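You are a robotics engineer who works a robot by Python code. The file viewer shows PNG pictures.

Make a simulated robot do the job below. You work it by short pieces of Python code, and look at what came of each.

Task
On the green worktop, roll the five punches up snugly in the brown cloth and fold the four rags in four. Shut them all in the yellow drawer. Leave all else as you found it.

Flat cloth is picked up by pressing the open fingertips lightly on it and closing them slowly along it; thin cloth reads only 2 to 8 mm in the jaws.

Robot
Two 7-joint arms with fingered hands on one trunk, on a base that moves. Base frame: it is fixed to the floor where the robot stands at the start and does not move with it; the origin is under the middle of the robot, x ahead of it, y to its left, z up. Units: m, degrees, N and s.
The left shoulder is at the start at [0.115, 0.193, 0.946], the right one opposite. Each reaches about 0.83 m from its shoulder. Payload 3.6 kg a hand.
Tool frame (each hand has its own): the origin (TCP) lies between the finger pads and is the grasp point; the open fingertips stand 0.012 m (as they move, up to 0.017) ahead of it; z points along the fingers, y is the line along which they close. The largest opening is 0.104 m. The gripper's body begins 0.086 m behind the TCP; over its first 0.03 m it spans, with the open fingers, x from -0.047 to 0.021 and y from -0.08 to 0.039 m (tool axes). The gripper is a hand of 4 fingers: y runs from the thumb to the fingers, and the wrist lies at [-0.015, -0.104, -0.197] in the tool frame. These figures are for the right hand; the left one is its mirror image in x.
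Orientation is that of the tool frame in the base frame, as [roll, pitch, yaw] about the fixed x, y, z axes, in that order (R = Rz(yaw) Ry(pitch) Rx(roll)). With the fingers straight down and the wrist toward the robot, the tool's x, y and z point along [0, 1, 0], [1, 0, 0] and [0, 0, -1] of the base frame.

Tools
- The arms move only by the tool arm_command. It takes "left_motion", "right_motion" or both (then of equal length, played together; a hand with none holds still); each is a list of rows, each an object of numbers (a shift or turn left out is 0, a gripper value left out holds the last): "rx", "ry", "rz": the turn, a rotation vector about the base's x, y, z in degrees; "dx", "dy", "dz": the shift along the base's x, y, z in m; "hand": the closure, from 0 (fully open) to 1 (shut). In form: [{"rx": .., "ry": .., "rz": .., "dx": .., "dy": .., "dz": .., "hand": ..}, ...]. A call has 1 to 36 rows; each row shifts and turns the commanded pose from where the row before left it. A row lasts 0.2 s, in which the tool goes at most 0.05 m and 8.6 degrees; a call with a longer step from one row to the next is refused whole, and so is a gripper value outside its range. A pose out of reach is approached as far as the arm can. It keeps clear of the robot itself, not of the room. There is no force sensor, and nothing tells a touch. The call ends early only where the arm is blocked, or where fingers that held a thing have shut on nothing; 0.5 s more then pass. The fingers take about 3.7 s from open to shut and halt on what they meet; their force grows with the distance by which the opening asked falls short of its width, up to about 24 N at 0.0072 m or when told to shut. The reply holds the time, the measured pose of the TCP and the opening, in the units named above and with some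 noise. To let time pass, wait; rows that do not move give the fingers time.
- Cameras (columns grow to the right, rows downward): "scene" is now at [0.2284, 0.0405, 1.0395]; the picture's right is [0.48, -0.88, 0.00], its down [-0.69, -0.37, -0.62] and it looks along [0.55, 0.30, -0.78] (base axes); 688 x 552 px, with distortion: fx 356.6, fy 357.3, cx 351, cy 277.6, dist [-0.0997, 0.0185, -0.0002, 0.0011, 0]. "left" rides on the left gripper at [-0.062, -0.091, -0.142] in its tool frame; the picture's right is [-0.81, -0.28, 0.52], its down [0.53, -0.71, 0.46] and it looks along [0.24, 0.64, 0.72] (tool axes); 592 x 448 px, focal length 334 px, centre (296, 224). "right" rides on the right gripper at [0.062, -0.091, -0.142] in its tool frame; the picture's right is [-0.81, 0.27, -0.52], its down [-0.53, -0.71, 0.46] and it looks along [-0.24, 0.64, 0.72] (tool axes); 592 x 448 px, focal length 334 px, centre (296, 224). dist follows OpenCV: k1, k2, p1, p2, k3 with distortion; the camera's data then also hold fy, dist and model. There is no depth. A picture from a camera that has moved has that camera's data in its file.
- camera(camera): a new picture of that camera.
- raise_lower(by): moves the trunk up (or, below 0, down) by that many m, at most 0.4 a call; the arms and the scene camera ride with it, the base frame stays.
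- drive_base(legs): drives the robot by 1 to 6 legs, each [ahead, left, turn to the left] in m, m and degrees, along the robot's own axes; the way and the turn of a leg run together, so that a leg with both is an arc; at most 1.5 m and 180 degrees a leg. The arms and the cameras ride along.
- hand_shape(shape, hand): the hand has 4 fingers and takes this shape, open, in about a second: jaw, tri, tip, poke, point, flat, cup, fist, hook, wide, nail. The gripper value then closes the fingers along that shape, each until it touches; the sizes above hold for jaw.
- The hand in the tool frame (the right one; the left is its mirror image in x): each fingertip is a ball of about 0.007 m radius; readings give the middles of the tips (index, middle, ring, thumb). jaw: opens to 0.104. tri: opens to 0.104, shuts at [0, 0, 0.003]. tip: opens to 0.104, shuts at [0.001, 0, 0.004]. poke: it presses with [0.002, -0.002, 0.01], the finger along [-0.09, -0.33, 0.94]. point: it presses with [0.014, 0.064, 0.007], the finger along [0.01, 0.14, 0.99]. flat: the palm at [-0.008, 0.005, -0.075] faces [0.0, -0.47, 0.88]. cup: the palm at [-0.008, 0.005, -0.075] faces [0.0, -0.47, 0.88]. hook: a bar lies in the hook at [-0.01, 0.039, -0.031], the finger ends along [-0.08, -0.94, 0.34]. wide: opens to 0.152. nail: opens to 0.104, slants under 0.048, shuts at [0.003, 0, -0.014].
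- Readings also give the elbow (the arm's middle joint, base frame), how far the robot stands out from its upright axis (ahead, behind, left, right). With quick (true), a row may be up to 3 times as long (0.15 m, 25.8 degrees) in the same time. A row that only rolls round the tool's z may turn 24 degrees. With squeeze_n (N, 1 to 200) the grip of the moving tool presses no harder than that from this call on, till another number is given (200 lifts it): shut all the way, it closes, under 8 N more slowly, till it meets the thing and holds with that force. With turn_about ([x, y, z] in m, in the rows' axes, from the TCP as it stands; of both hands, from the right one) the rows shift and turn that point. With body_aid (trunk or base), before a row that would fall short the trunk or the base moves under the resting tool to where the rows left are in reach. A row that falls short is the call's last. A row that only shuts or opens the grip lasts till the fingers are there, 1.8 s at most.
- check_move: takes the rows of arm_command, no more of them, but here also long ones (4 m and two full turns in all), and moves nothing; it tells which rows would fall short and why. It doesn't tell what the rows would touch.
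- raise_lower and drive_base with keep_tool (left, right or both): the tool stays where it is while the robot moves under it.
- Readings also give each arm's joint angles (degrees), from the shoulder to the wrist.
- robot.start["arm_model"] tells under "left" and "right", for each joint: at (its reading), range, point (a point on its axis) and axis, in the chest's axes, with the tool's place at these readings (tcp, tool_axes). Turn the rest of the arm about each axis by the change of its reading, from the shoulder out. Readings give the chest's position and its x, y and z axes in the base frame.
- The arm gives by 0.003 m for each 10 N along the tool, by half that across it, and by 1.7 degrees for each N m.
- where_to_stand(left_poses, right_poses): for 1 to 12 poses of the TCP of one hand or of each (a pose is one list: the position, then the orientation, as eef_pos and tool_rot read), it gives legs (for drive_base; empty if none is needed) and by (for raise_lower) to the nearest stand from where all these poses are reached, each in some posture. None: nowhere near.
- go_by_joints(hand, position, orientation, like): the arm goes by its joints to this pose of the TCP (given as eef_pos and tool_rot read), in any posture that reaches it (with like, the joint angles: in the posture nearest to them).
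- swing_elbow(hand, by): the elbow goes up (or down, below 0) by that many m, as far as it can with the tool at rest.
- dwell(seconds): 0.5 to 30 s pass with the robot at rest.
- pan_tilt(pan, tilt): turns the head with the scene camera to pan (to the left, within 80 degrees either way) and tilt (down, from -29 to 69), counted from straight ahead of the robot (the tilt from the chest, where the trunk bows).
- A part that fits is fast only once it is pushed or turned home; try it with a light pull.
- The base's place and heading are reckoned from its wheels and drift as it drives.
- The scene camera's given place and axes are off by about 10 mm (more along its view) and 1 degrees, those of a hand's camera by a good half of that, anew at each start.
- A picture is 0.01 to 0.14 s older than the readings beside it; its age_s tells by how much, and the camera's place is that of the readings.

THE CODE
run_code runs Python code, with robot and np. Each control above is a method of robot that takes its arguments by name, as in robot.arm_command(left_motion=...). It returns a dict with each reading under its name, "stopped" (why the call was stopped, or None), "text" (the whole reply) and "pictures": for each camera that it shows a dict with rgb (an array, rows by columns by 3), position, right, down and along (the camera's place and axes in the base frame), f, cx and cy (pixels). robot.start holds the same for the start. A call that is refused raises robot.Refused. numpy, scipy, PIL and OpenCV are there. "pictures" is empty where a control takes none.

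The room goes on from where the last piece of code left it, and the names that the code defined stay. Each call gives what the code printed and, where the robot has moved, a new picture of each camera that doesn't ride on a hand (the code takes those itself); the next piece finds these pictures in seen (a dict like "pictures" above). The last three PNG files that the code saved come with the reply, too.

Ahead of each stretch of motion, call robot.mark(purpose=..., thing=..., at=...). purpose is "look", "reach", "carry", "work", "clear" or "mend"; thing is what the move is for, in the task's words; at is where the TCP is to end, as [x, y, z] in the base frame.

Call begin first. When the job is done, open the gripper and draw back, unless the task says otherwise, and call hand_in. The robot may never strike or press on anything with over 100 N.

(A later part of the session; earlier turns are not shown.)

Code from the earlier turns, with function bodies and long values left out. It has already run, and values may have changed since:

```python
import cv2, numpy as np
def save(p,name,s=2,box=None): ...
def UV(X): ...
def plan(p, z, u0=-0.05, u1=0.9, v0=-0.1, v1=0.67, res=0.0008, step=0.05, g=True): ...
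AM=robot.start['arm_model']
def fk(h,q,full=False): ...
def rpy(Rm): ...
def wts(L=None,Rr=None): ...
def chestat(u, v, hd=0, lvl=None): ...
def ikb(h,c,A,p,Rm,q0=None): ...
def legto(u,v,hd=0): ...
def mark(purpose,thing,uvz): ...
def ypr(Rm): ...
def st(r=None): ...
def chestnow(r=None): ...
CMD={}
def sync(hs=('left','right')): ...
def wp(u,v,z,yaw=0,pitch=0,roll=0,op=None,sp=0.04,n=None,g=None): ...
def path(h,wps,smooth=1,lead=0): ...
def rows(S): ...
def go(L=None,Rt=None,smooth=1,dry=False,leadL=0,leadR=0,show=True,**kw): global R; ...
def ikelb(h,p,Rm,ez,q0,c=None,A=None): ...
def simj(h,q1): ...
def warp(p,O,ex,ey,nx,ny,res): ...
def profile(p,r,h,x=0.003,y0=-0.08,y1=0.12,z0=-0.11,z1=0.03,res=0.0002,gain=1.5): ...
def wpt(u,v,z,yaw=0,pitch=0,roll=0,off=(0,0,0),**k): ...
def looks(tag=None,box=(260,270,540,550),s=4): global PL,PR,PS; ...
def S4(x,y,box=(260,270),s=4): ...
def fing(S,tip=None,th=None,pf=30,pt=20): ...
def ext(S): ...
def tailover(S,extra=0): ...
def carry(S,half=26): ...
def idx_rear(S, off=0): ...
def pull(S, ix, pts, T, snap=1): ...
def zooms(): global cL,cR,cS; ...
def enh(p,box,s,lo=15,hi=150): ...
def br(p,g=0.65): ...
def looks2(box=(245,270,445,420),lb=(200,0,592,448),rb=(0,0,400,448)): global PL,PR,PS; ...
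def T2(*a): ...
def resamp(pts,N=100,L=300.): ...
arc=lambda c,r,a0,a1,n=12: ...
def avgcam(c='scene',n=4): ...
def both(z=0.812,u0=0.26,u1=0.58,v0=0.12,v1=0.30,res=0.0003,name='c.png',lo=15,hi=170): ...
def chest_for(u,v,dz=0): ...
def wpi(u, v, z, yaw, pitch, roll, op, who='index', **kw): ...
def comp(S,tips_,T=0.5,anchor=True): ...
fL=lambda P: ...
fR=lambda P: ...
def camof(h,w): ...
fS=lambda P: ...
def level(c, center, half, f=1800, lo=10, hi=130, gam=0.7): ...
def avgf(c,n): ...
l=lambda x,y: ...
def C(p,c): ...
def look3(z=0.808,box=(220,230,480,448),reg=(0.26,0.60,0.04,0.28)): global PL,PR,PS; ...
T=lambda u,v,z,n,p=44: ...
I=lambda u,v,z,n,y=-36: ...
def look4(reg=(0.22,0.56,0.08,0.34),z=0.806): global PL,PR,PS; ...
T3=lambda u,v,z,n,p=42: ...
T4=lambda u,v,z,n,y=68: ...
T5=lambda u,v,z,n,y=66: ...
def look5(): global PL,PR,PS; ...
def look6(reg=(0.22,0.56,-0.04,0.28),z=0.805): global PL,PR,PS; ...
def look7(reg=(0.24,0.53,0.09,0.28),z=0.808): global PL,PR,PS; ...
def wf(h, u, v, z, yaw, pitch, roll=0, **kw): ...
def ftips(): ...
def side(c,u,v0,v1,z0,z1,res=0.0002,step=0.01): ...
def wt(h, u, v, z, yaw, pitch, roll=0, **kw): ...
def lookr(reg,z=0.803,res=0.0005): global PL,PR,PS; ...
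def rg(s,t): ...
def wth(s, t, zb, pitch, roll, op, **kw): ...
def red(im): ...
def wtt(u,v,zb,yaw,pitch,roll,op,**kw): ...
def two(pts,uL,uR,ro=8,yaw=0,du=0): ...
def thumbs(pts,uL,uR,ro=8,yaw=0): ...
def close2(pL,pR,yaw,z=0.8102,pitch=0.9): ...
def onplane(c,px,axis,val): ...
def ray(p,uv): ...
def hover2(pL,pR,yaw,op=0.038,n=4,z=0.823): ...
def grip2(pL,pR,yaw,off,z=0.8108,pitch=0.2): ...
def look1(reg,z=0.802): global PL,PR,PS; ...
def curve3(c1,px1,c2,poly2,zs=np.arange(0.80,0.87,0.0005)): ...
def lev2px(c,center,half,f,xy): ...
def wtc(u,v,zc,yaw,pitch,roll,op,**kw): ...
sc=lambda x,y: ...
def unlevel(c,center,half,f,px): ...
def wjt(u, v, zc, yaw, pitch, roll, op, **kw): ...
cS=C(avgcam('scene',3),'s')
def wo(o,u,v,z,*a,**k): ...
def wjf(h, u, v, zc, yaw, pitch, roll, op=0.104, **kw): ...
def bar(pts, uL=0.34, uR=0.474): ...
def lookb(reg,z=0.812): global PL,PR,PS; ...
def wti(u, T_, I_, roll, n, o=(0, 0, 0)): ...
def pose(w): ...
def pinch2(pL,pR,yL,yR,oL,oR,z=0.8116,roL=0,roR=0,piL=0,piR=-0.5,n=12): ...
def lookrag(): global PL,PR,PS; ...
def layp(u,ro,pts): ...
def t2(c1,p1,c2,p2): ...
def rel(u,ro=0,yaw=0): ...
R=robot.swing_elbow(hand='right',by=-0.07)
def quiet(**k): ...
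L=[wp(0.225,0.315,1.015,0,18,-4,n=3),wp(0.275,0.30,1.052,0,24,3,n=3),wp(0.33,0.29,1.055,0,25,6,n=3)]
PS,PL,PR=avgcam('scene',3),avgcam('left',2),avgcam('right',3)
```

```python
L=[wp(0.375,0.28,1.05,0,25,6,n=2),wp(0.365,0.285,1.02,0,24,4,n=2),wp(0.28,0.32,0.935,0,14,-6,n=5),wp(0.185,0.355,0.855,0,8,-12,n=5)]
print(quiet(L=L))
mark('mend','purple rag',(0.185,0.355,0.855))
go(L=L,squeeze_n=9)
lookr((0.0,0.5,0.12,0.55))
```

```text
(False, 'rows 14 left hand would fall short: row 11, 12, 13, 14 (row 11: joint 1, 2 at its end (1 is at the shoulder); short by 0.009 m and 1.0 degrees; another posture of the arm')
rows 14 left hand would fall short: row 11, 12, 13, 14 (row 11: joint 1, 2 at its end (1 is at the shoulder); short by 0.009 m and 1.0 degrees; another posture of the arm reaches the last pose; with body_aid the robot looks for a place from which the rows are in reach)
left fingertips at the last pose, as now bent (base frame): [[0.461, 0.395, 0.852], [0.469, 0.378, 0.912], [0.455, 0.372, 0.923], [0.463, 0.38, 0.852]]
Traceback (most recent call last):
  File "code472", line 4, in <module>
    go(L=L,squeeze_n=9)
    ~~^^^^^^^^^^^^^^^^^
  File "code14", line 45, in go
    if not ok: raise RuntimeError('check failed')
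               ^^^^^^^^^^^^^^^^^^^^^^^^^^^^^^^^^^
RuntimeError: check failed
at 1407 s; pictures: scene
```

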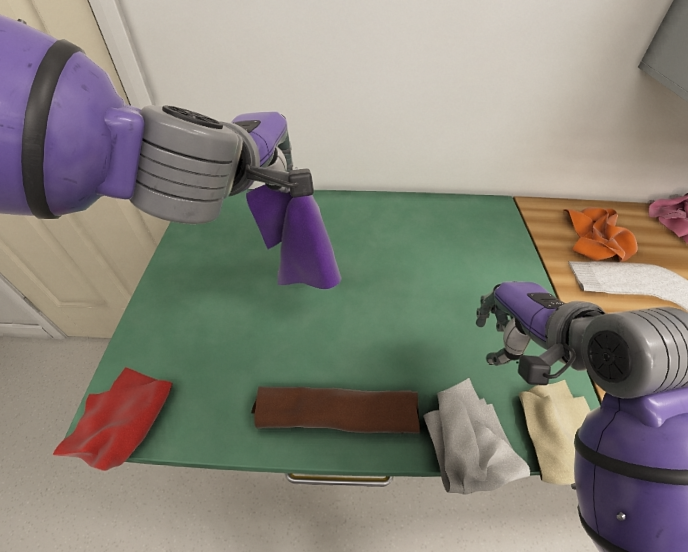

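```python
for (y,p,r) in [(0,3,-8),(0,3,0),(-10,3,-5),(-20,5,0),(0,0,-20),(-10,0,5),(10,0,-10)]:
  for ve in (0.35,0.32):
    L=[wp(0.365,0.28,1.05,0,25,6,n=2),wp(0.355,0.285,1.02,0,22,5,n=2),wp(0.27,(0.285+ve)/2,0.935,y/2,(p+14)/2,r/2,n=5),wp(0.175,ve,0.855,y,p,r,n=5)]
    print(y,p,r,ve,quiet(L=L))
```

```text
0 3 -8 0.35 (False, 'rows 14 left hand would fall short: row 14 (row 14: joint 1, 2 at its end (1 is at the shoulder); short by 0.026 m and 1.0 degrees; another posture of the arm reaches the')
0 3 -8 0.32 (True, 'rows 14 in reach\n')
0 3 0 0.35 (True, 'rows 14 in reach\n')
0 3 0 0.32 (True, 'rows 14 in reach\n')
-10 3 -5 0.35 (True, 'rows 14 in reach\n')
-10 3 -5 0.32 (True, 'rows 14 in reach\n')
-20 5 0 0.35 (True, 'rows 14 in reach\n')
-20 5 0 0.32 (True, 'rows 14 in reach\n')
0 0 -20 0.35 (False, 'rows 14 left hand would fall short: row 10, 12, 13, 14 (row 10: joint 1, 2 at its end (1 is at the shoulder); short by 0.025 m and 3.0 degrees; another posture of the arm')
0 0 -20 0.32 (False, 'rows 14 left hand would fall short: row 12, 13, 14 (row 12: joint 1, 2 at its end (1 is at the shoulder); short by 0.017 m and 2.0 degrees; another posture of the arm rea')
-10 0 5 0.35 (True, 'rows 14 in reach\n')
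-10 0 5 0.32 (True, 'rows 14 in reach\n')
10 0 -10 0.35 (False, 'rows 14 left hand would fall short: row 11, 12, 13, 14 (row 11: joint 1, 2 at its end (1 is at the shoulder); short by 0.017 m and 2.0 degrees; another posture of the arm')
10 0 -10 0.32 (False, 'rows 14 left hand would fall short: row 14 (row 14: joint 1, 2 at its end (1 is at the shoulder); short by 0.025 m and 2.0 degrees; another posture of the arm reaches the')
at 1407 s; pictures: scene
```

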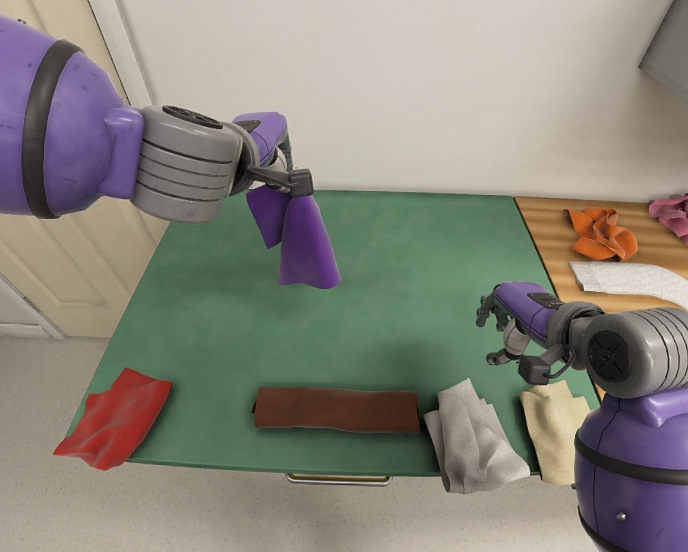

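```python
y,p,r,ve=0,3,0,0.35
L=[wp(0.365,0.28,1.05,0,25,6,n=2),wp(0.355,0.285,1.02,0,22,5,n=2),wp(0.27,(0.285+ve)/2,0.935,y/2,(p+14)/2,r/2,n=5),wp(0.175,ve,0.855,y,p,r,n=5)]
mark('mend','purple rag',(0.175,0.35,0.855))
go(L=L,squeeze_n=9)
lookr((0.0,0.5,0.12,0.55))
```

```text
left uvz [0.1743 0.3498 0.8549] ypr [-0.1  2.8  0.3] open 0.0061 tip q [-67. 147.  43.  74.  48. -23.  84.] elb [0.06 0.04 1.24]
right uvz [0.61   0.1453 0.9047] ypr [ 5.8  6.2 -6. ] open 0.0391 tip q [ 16.  13.   4. 131.  21. -83.   4.] elb [ 0.68 -0.22  0.94]
t 1410.6 base [ 0.4173 -0.2784] 0.3 chest [ 0.4147 -0.2514  1.25  ]
 err left [-0.7 -0.2 -0.1] tips z [0.8461 0.9053 0.9143 0.8455]
at 1411 s; pictures: scene, a.png, b.png, c.png
```

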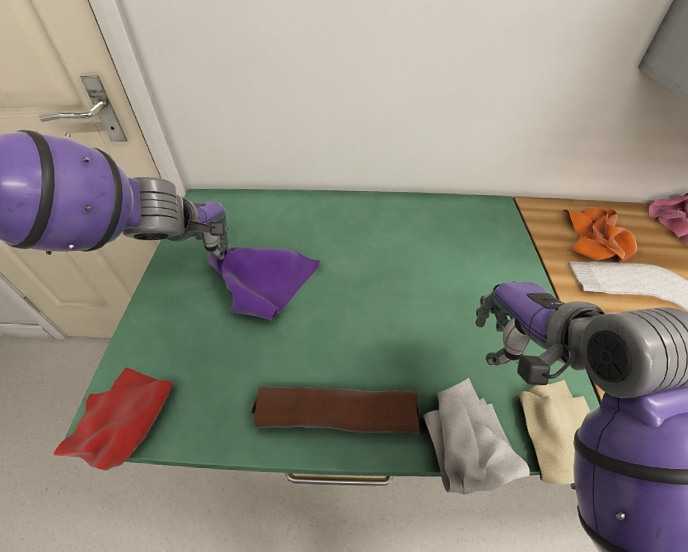

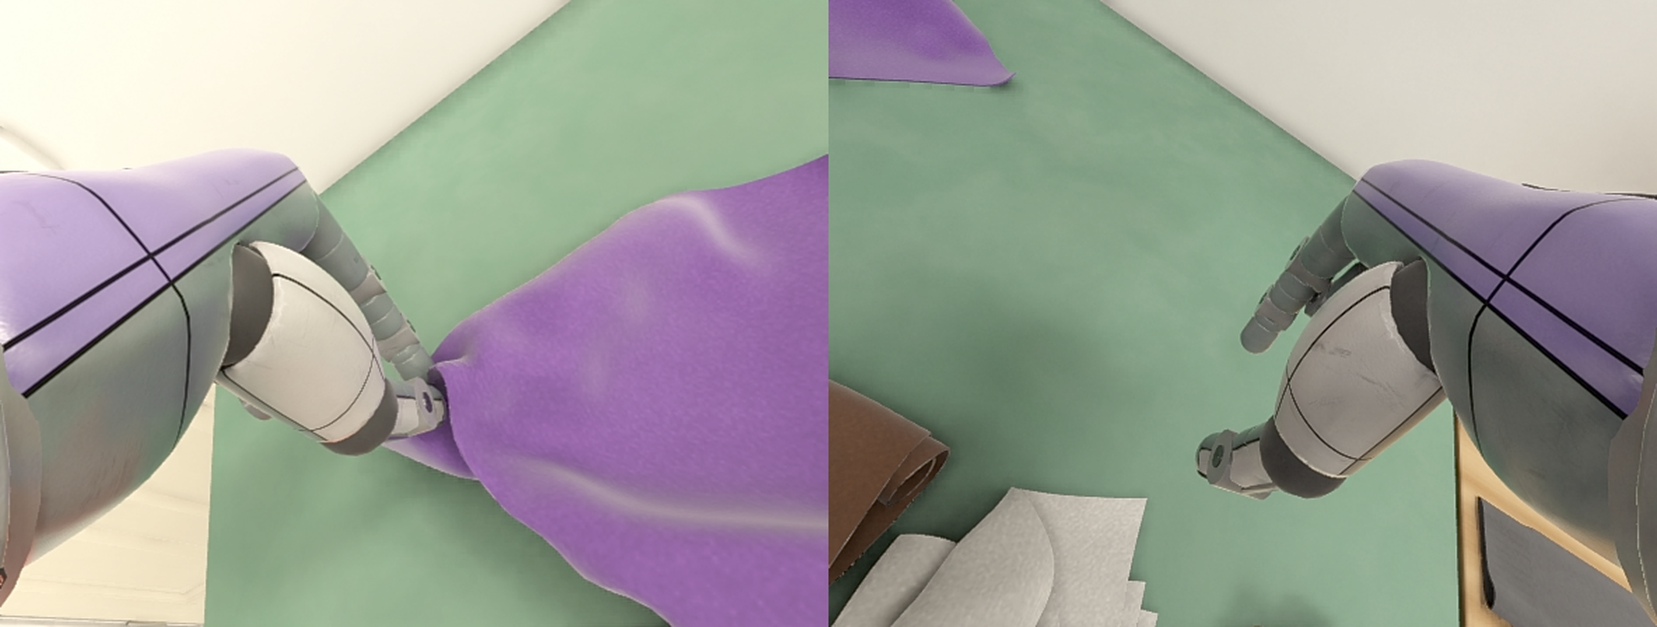

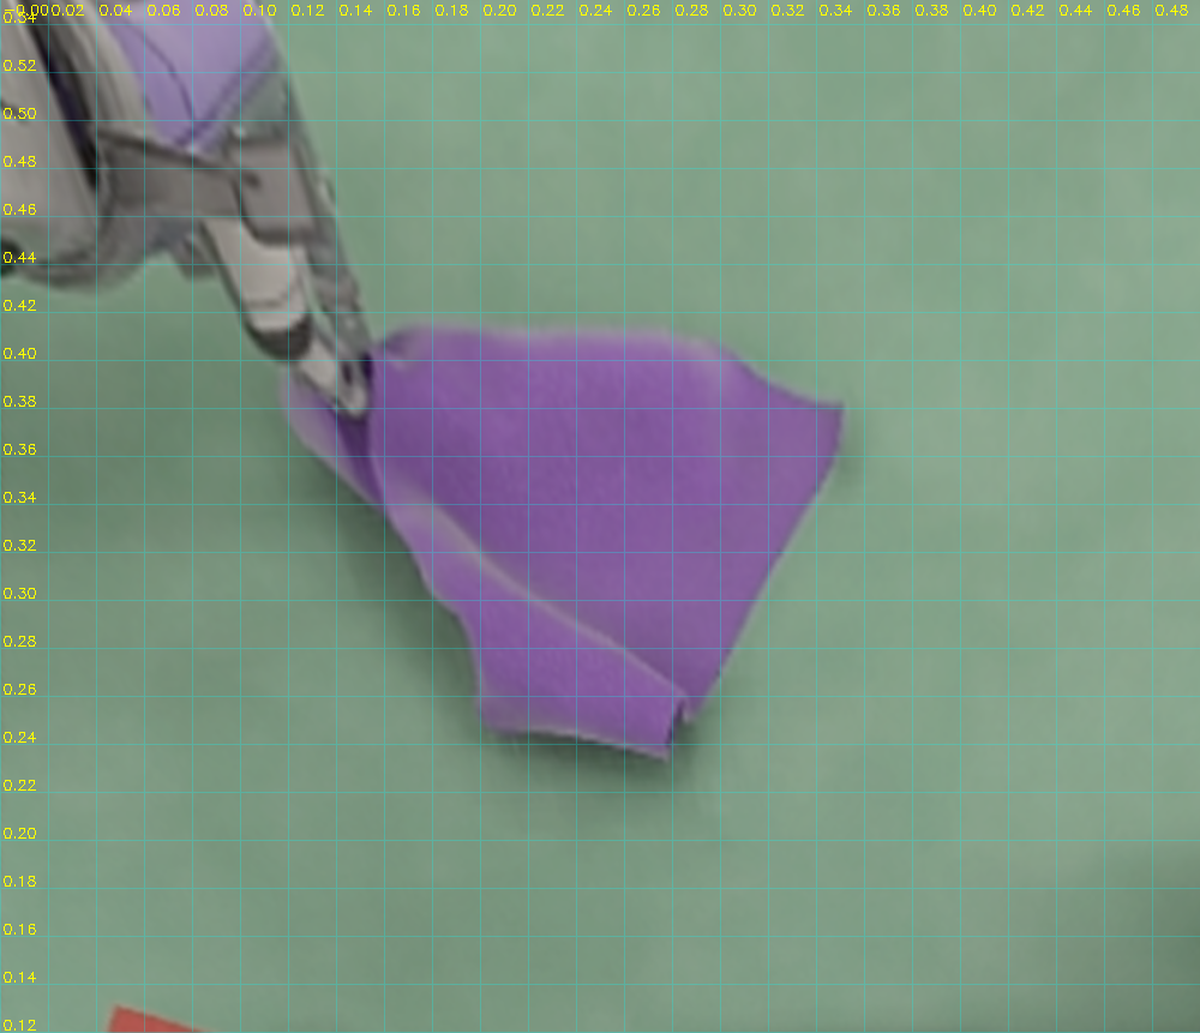

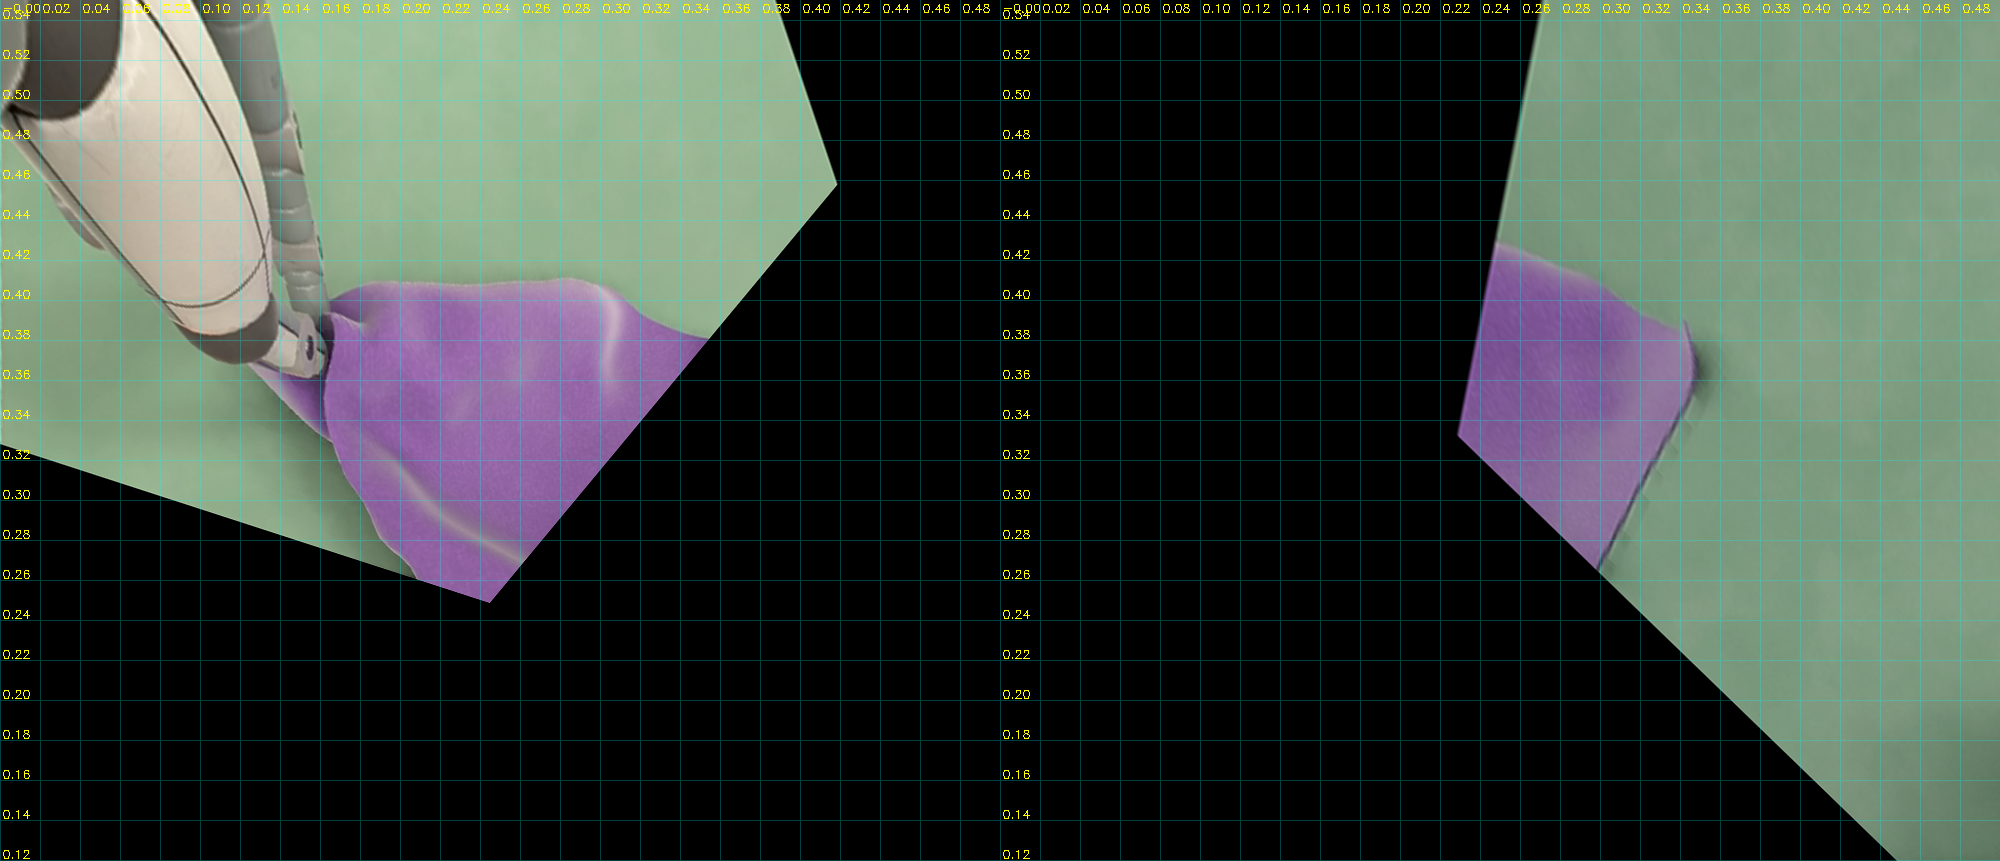

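```python
PS=avgcam('scene',6);zooms()
save(br(PS)['rgb'],'c.png',9,(200,230,335,335))
save(br(PL)['rgb'],'a.png',3,(270,100,592,448))
```

```text
at 1411 s; pictures: c.png, a.png
```

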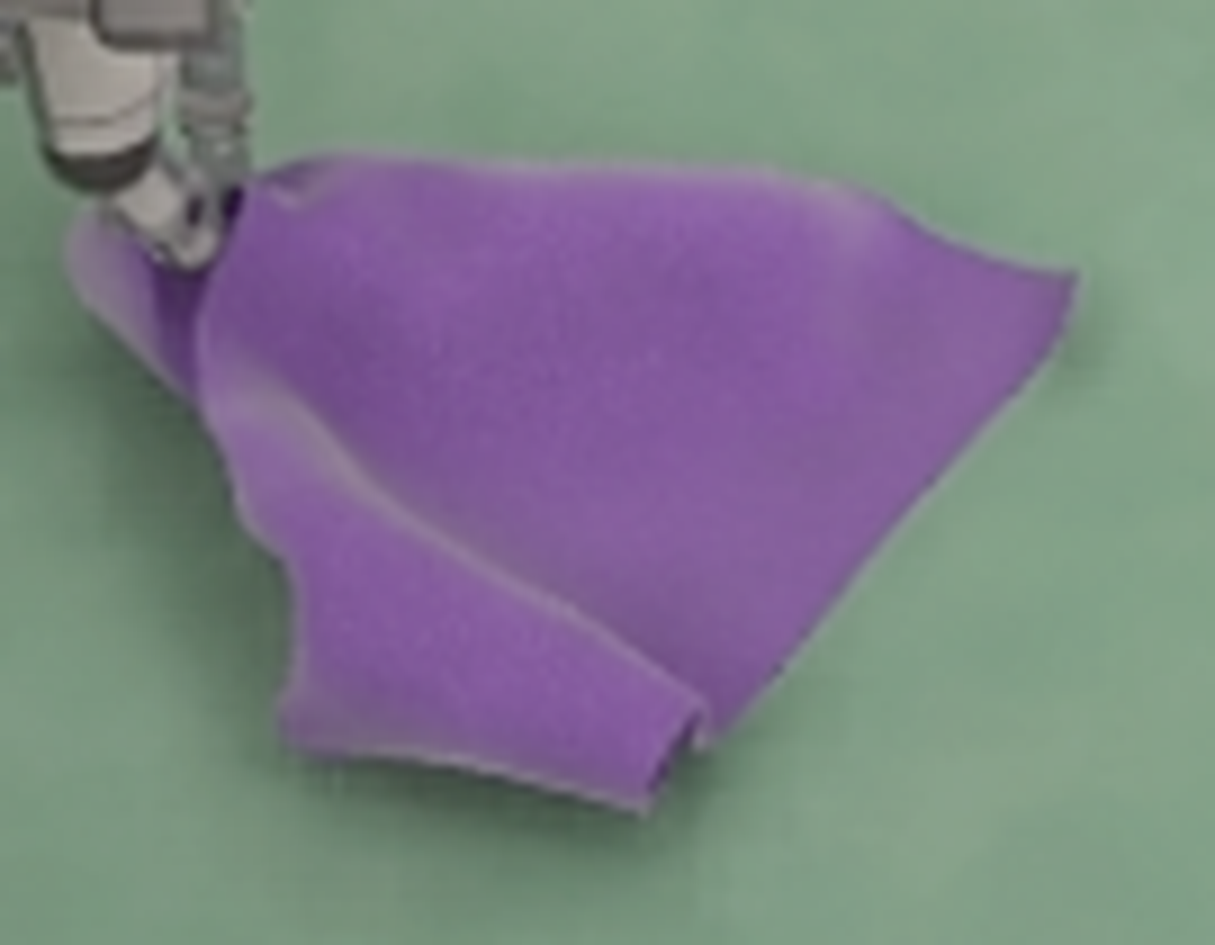

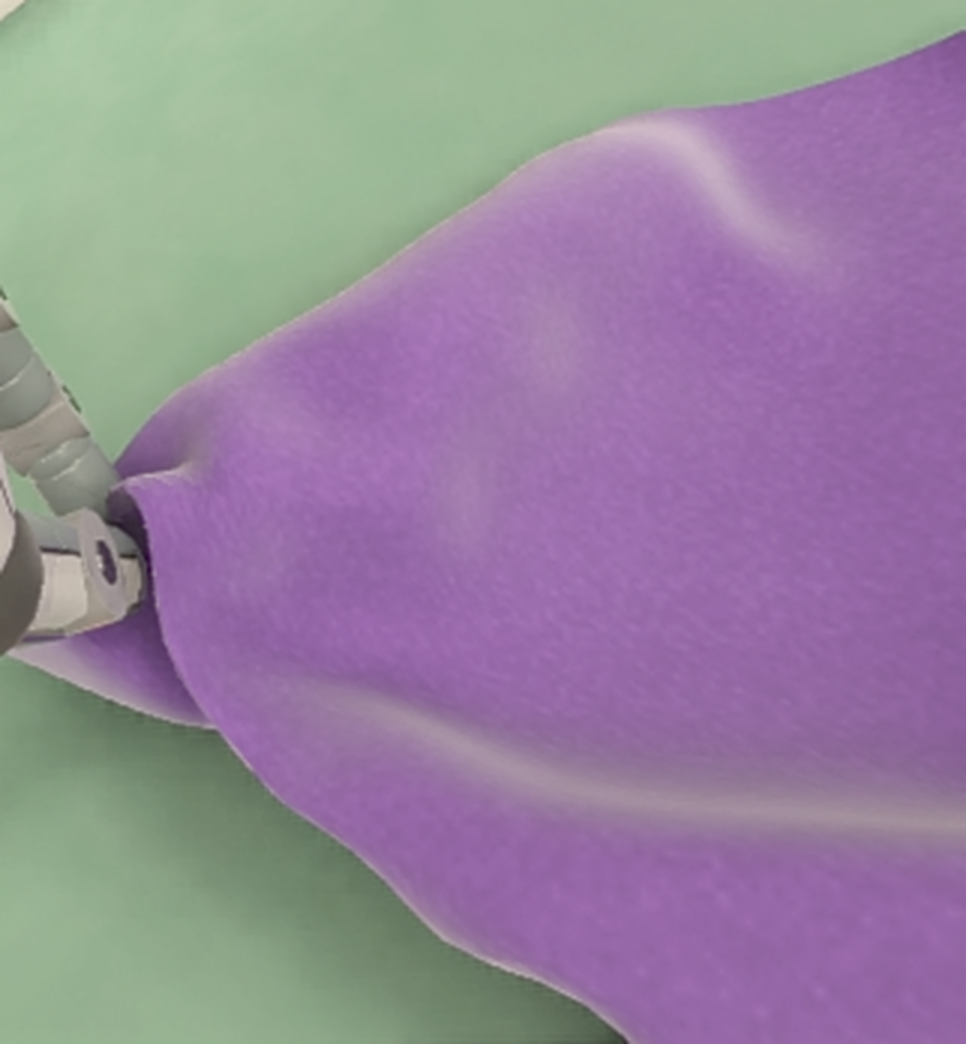

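```python
c,A=chestnow()
qa=np.array([-55,143,43,95,36,-40,92.])
w0=wp(0.16,0.33,0.95,0,8,0)
qa,e,_=ikb('left',c,A,w0['p'],w0['R'],qa);print(np.round(qa),e)
w1=wp(0.22,0.19,0.95,10,10,0)
qb,e,_=ikb('left',c,A,w1['p'],w1['R'],np.array([50,30,-50,110,10,-70,40.]));print(np.round(qb),e)
for s in np.linspace(0,1,9):
    pp,RR,pts,axs=fk('left',qa+(qb-qa)*s,True)
    print(round(s,2),np.round(UV(A@pp+c),3),np.round(UV(A@pts[3]+c),2))
print(AM['left']['range'])
print({k:R[k] for k in R if 'stand' in k or 'out' in k or 'extent' in k})
```

```text
[-52. 136.  43.  93.  43. -31.  86.] 0.0013511612108632733
[ 68.  57. -67. 129.  19. -83.  78.] 0.0011377654151373633
0.0 [0.16 0.33 0.95] [ 0.02 -0.    1.29]
0.12 [0.022 0.304 0.995] [-0.02 -0.06  1.32]
0.25 [-0.076  0.25   1.015] [-0.06 -0.12  1.33]
0.38 [-0.123  0.191  1.001] [-0.08 -0.17  1.31]
0.5 [-0.116  0.152  0.965] [-0.09 -0.2   1.26]
0.62 [-0.064  0.142  0.927] [-0.09 -0.21  1.21]
0.75 [0.021 0.155 0.908] [-0.08 -0.19  1.16]
0.88 [0.121 0.177 0.917] [-0.06 -0.14  1.13]
1.0 [0.22 0.19 0.95] [-0.03 -0.09  1.12]
[[-66.0, 170.0], [-23.0, 147.0], [-147.0, 147.0], [2.0, 144.0], [-164.0, 164.0], [-115.0, 115.0], [-172.0, 172.0]]
{"left joints allow a turn about the tool's z of": [10.0, 0.0], 'stands out': [0.67, 0.26, 0.42, 0.33]}
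at 1411 s; pictures: none, as the robot has not moved
```

```python
mark('clear','purple rag',(0.16,0.33,0.95))
go(L=[wp(0.175,0.348,0.856,0,3,0,op=0.022,n=4),wp(0.168,0.34,0.90,0,5,0,op=0.034,n=3),wp(0.16,0.33,0.95,0,8,0,op=0.04,n=2)],squeeze_n=7)
PS=avgcam('scene',3);zooms()
save(plan(br(cS),0.803,0.0,0.5,0.12,0.55,res=0.0005,step=0.02),'b.png',1.2)
```

```text
left uvz [0.1601 0.3296 0.9501] ypr [0.  7.9 0.1] open 0.04 tip q [-53. 135.  43.  93.  43. -32.  85.] elb [ 0.01 -0.    1.29]
right uvz [0.6101 0.1451 0.9044] ypr [ 5.8  6.2 -6.1] open 0.0391 tip q [ 16.  13.   4. 131.  21. -83.   4.] elb [ 0.68 -0.22  0.94]
t 1413.4 base [ 0.4173 -0.2785] 0.3 chest [ 0.4149 -0.2513  1.2499]
 err left [ 0.1 -0.4  0.1] tips z [0.943  0.99   0.9965 0.9361]
at 1413 s; pictures: scene, b.png
```

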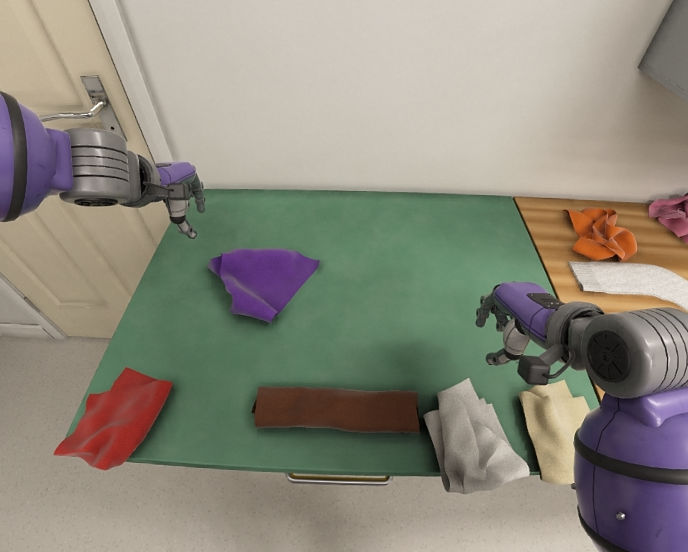

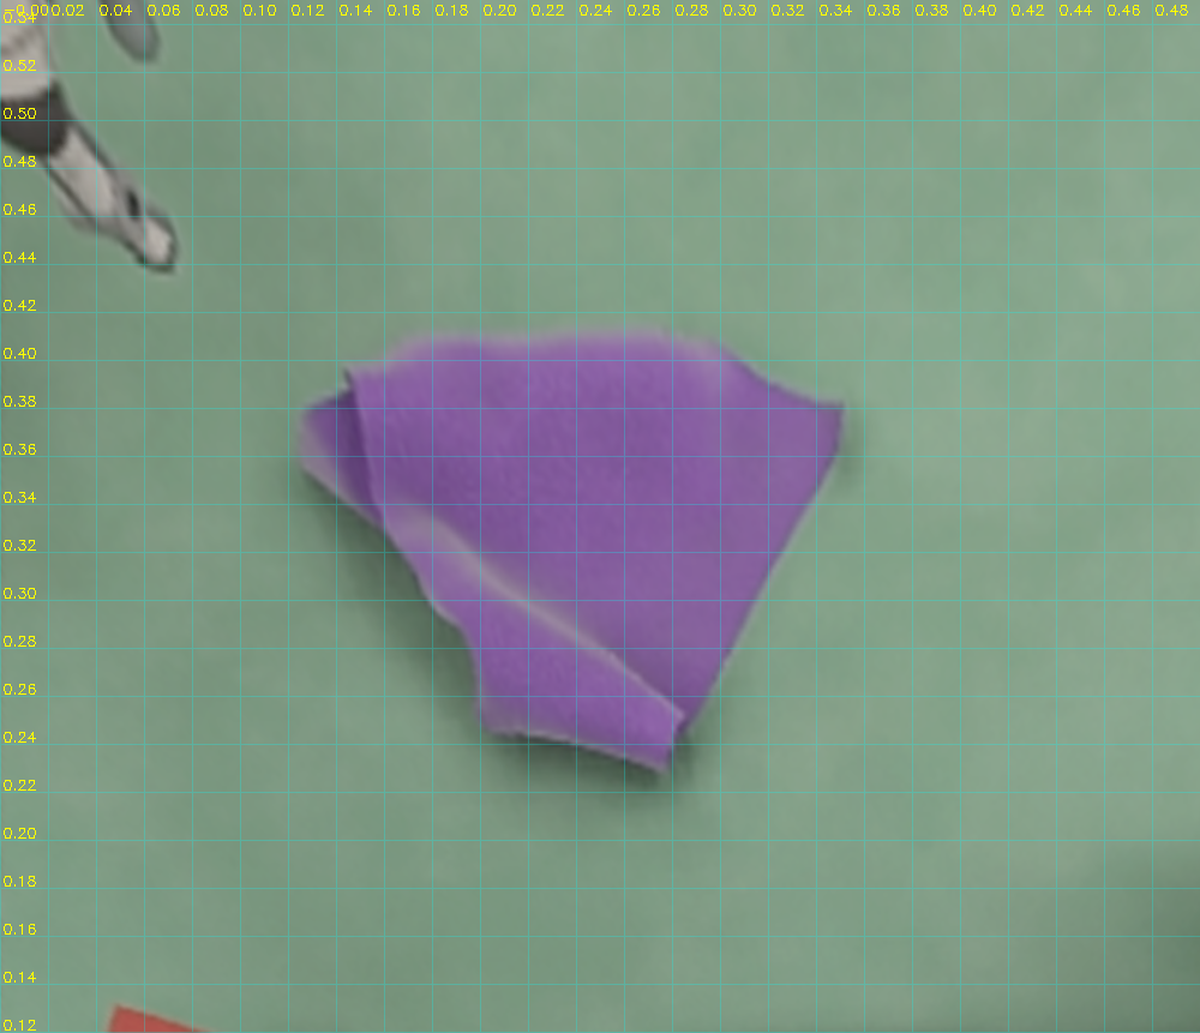

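```python
w1=wp(0.215,0.19,0.94,5,12,0)
for q0 in ([68,57,-67,129,19,-83,78],):
    print(np.round(ikb('left',*chestnow(),w1['p'],w1['R'],np.array(q0,float))[0]))
mark('reach','purple rag',(0.215,0.19,0.94))
ps=pose(w1)
try:
    R=robot.go_by_joints(hand='left',position=ps[:3],orientation=ps[3:],like=[55,38,-55,125,15,-75,58])
    st();sync()
except robot.Refused as e: print(e)
lookr((0.05,0.45,0.15,0.48))
```

```text
[ 56.  57. -56. 129.  15. -76.  70.]
left uvz [0.215  0.1909 0.9405] ypr [ 4.9 12.1 -0.1] open 0.0403 tip q [ 47.  53. -45. 129.  14. -78.  63.] elb [-0.02 -0.13  1.07]
right uvz [0.6099 0.1451 0.9046] ypr [ 5.8  6.2 -6. ] open 0.0391 tip q [ 16.  14.   4. 131.  21. -83.   4.] elb [ 0.68 -0.22  0.94]
t 1417.0 base [ 0.4173 -0.2785] 0.3 chest [ 0.4147 -0.2515  1.2499]
at 1417 s; pictures: scene, a.png, b.png, c.png
```

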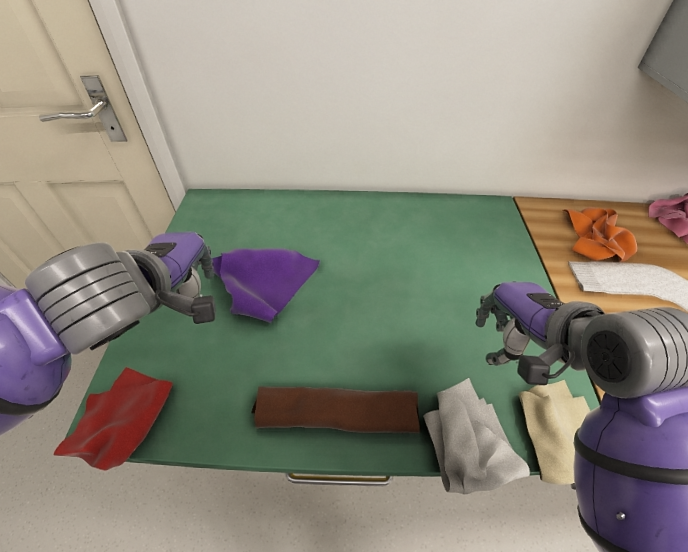

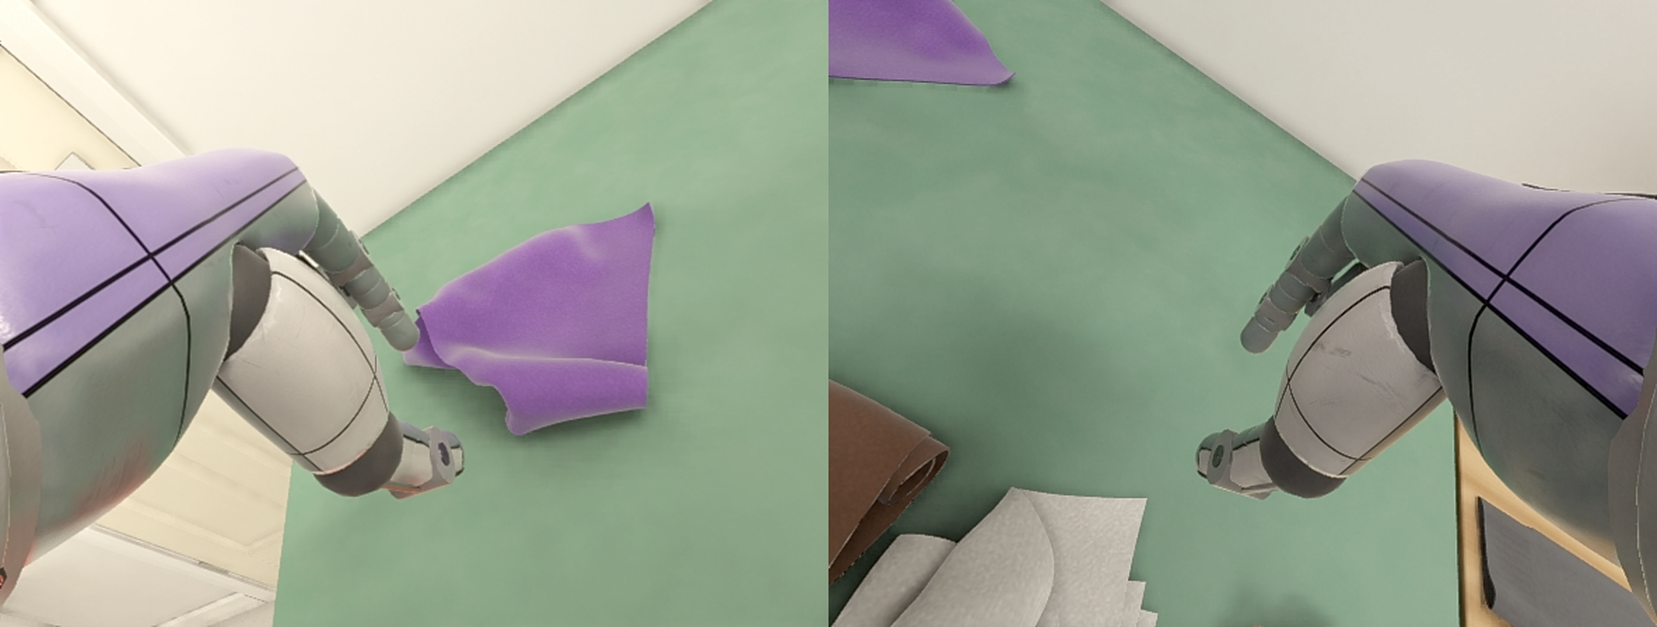

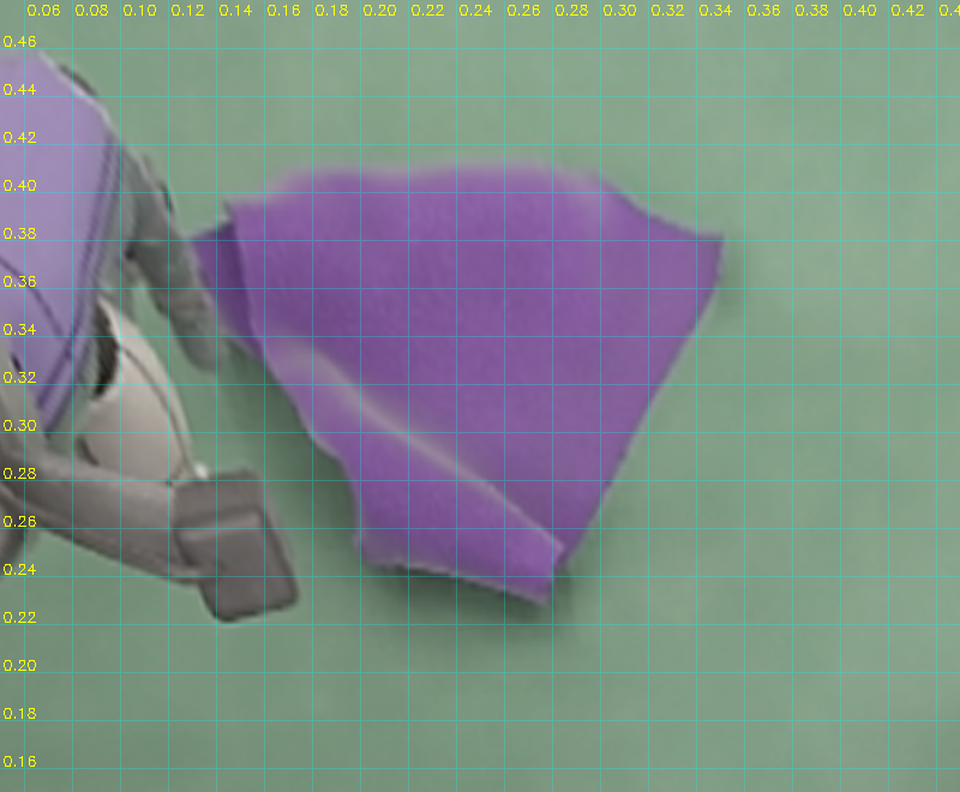

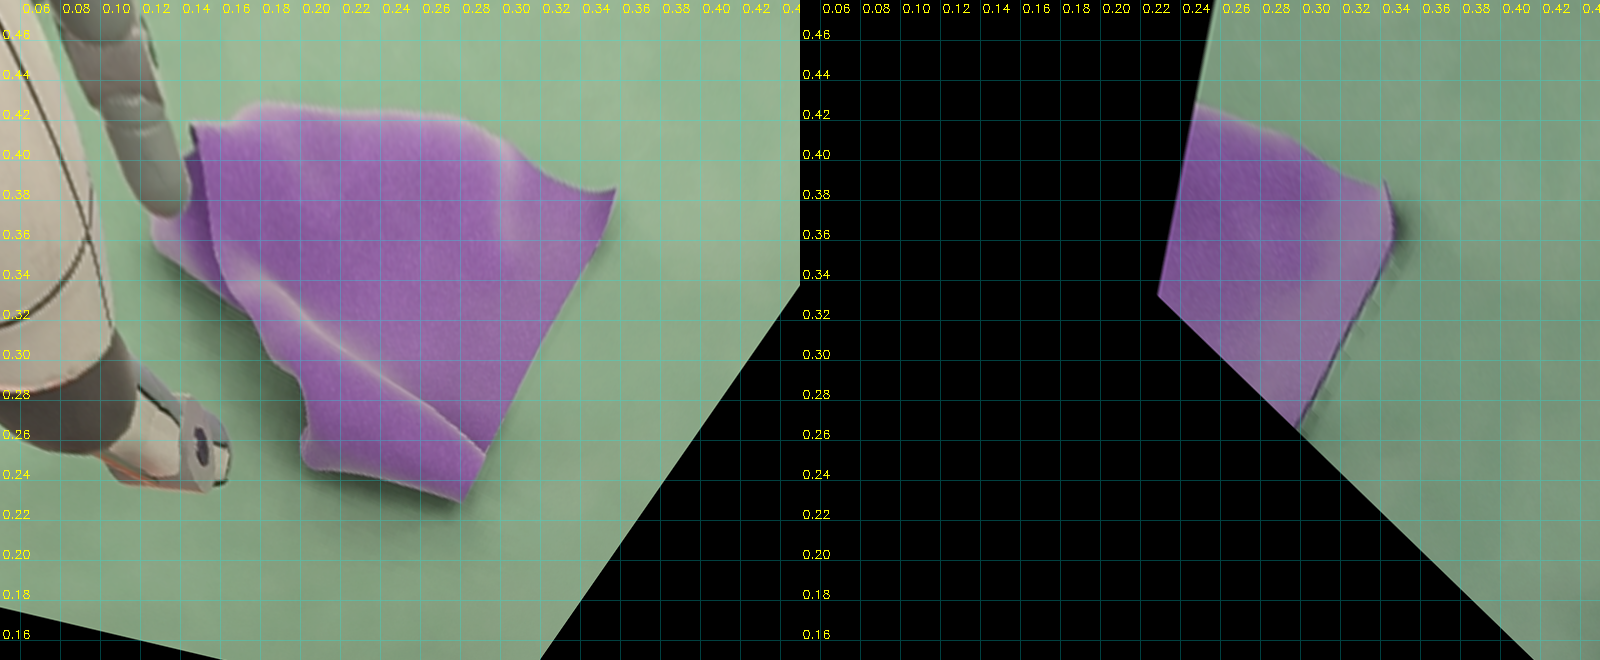

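```python
PS,PL=avgcam('scene',6),avgcam('left',4);zooms()
save(br(PS)['rgb'],'c.png',12,(215,270,305,335))
save(br(PL)['rgb'],'a.png',8,(335,225,485,335))
```

```text
at 1417 s; pictures: c.png, a.png
```

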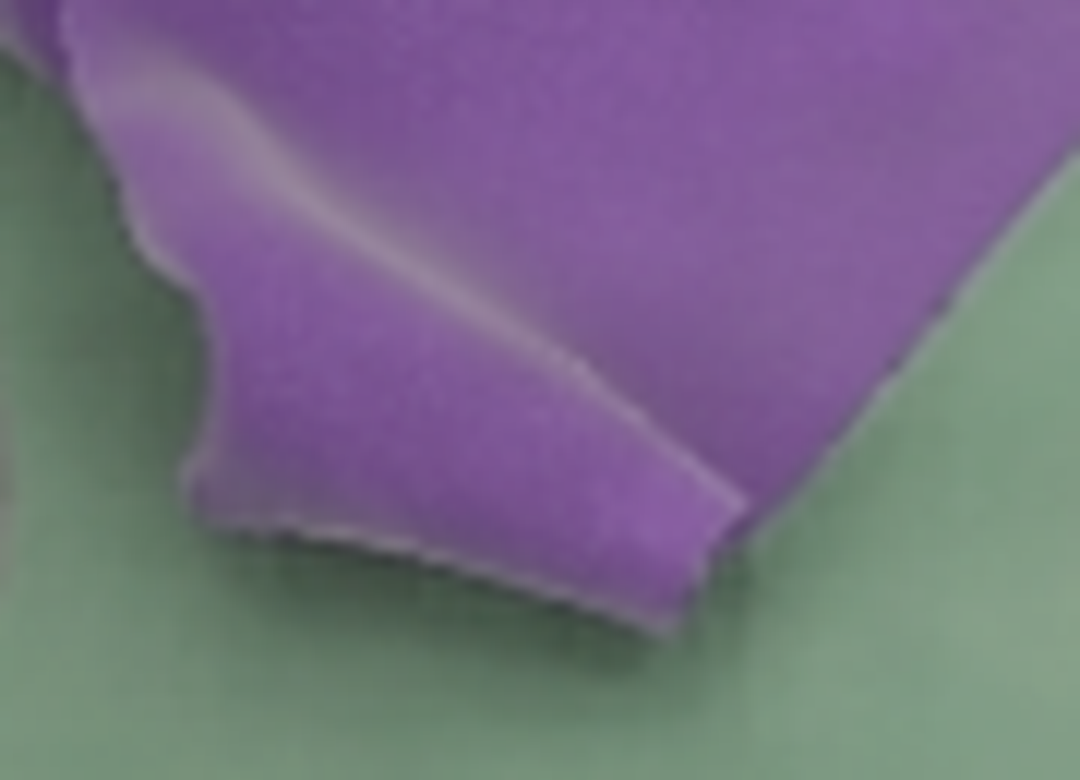

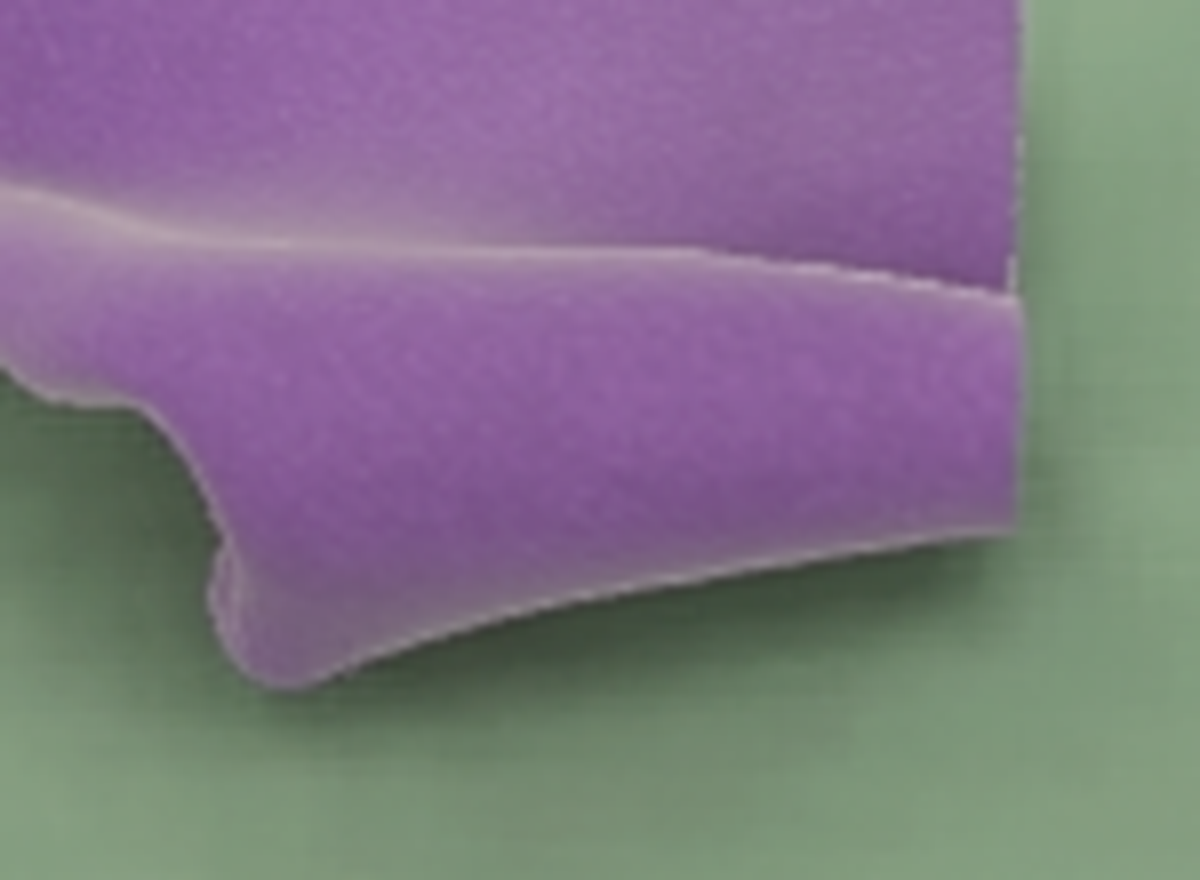

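```python
qL=np.array(R['left_joint angles'],float);qR=np.array(R['right_joint angles'],float)
def chk(h,w,bu,bv,q0):
    q,e,pts=ikb(h,*chest_for(bu,bv),w['p'],w['R'],q0);return np.round(q),round(e,1),np.round(UV(pts[3]),2)
for b in [(0.417,-0.278),(0.417,-0.22),(0.45,-0.21)]:
    print(b)
    for nm,h,w in [('C2','right',wp(0.325,0.365,0.811,60,0,0)),('C2 45','right',wp(0.325,0.365,0.811,45,0,0)),('drag','right',wp(0.60,0.37,0.85,65,0,0)),('hangR','right',wp(0.46,0.39,1.04,70,0,0)),('midR','right',wp(0.30,0.39,0.93,70,0,0)),('endR','right',wp(0.44,0.39,0.82,70,0,0)),
                   ('C1','left',wp(0.39,0.25,0.811,-15,0,0)),('hangL','left',wp(0.42,0.17,1.04,30,20,0)),('midL','left',wp(0.26,0.17,0.93,30,0,0)),('endL','left',wp(0.40,0.17,0.82,30,0,0))]:
        print('  ',nm,*chk(h,w,*b,qL if h=='left' else qR))
```

```text
(0.417, -0.278)
   C2 [ 85. -12. -69.  11.  90. -39. -54.] 21.6 [0.51 0.04 1.12]
   C2 45 [ 85. -13. -71.  11.  79. -34. -31.] 9.1 [0.51 0.04 1.12]
   drag [ 87.  13. -40.  11.  81. -65. -83.] 4.9 [0.65 0.06 1.14]
   hangR [104.   4. -53.  21.  85. -76. -59.] 0.0 [0.6  0.08 1.22]
   midR [ 96. -14. -57.  11.  82. -53. -57.] 28.5 [0.51 0.06 1.18]
   endR [ 85.  -2. -47.  11.  81. -52. -76.] 29.0 [0.57 0.06 1.13]
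   C1 [ 62.  23. -65.  89.  20. -63.  46.] 0.0 [ 0.12 -0.03  1.03]
   hangL [ 130.    0. -116.  115.   63. -104.  143.] 0.0 [0.24 0.06 1.34]
   midL [ 95.  44. -96. 123.  37. -96. 111.] 0.0 [ 0.02 -0.    1.18]
   endL [ 37.   0. -44.  98. -24. -98.  68.] 0.0 [ 0.24 -0.13  0.95]
(0.417, -0.22)
   C2 [ 78.   1. -69.  42.  71. -45. -29.] 0.0 [0.58 0.1  1.08]
   C2 45 [ 76.   4. -72.  52.  53. -43.   2.] 0.0 [0.6  0.09 1.07]
   drag [ 71.  31. -46.  57.  83. -65. -59.] 0.0 [0.75 0.06 1.08]
   hangR [ 97.  23. -63.  63.  90. -72. -36.] 0.0 [0.7  0.12 1.18]
   midR [ 92.  -4. -68.  35.  83. -58. -40.] 0.0 [0.56 0.12 1.15]
   endR [ 78.   8. -54.  35.  80. -57. -61.] 0.0 [0.62 0.1  1.09]
   C1 [ 55.  27. -65. 102.  14. -69.  51.] 0.0 [ 0.1  -0.    1.01]
   hangL [ 135.   -5. -117.  124.   71. -105.  155.] 0.0 [0.27 0.11 1.36]
   midL [  96.   46. -101.  135.   36. -101.  120.] 0.0 [0.02 0.05 1.18]
   endL [ 24.  -3. -42. 108. -35. -97.  62.] 0.0 [ 0.26 -0.14  0.93]
(0.45, -0.21)
   C2 [ 79.  -3. -72.  40.  70. -43. -26.] 0.0 [0.59 0.1  1.09]
   C2 45 [ 77.  -1. -74.  50.  51. -43.   6.] 0.0 [0.61 0.1  1.08]
   drag [ 70.  31. -49.  63.  81. -63. -52.] 0.0 [0.78 0.06 1.08]
   hangR [ 97.  21. -64.  65.  88. -71. -31.] 0.0 [0.72 0.13 1.18]
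   midR [ 93.  -9. -70.  32.  84. -56. -39.] 0.0 [0.56 0.13 1.16]
   endR [ 78.   7. -58.  39.  79. -55. -55.] 0.0 [0.65 0.11 1.09]
   C1 [ 52.  32. -61. 106.  15. -68.  49.] 0.0 [ 0.11 -0.01  1.01]
   hangL [ 136.   -1. -118.  131.   70. -105.  159.] 0.0 [0.28 0.12 1.36]
   midL [  89.   54.  -95.  138.   31. -101.  114.] 0.0 [0.02 0.02 1.17]
   endL [ 19.  -1. -37. 114. -35. -95.  58.] 0.0 [ 0.28 -0.15  0.93]
at 1417 s; pictures: none, as the robot has not moved
```

```python
mark('reach','purple rag',(0.327,0.363,0.83))
R=robot.drive_base(legs=[legto(0.45,-0.218)]);sync();st()
Rt=[wp(0.52,0.29,0.895,30,6,-2,op=0.038,n=4),wp(0.38,0.35,0.865,54,2,5,n=4),wp(0.33,0.362,0.832,62,0.2,8,n=3),wp(0.33,0.362,0.832,62,0.2,8,n=1)]
print(quiet(Rt=Rt))
go(Rt=Rt,squeeze_n=7)
oR=UV(R['right_eef_pos'])-UV(CMD['right'][0])
lookr((0.15,0.45,0.18,0.48),res=0.0004)
```

```text
left uvz [0.2508 0.2502 0.9404] ypr [ 4.7 12.1 -0. ] open 0.0403 tip q [ 47.  53. -45. 129.  14. -78.  63.] elb [ 0.02 -0.07  1.07]
right uvz [0.6457 0.203  0.9048] ypr [ 5.5  6.2 -6. ] open 0.0391 tip q [ 16.  14.   4. 131.  21. -83.   4.] elb [ 0.72 -0.16  0.94]
t 1418.6 base [ 0.4478 -0.2234] 0.2 chest [ 0.4488 -0.1929  1.2499]
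(True, 'rows 12 in reach\n')
left uvz [0.2513 0.2508 0.9402] ypr [ 4.7 12.1 -0. ] open 0.0403 tip q [ 47.  53. -45. 129.  14. -78.  63.] elb [ 0.02 -0.07  1.07]
right uvz [0.3305 0.3626 0.8316] ypr [61.9  0.3  8. ] open 0.0386 tip q [ 71.  -4. -54.  51.  44. -51. -25.] elb [0.6  0.08 1.06]
t 1421.5 base [ 0.448  -0.2232] 0.2 chest [ 0.4493 -0.1922  1.25  ]
 err right [ 0.5  0.6 -0.4] tips z [0.8205 0.8732 0.8828 0.8213]
at 1421 s; pictures: scene, a.png, b.png, c.png
```

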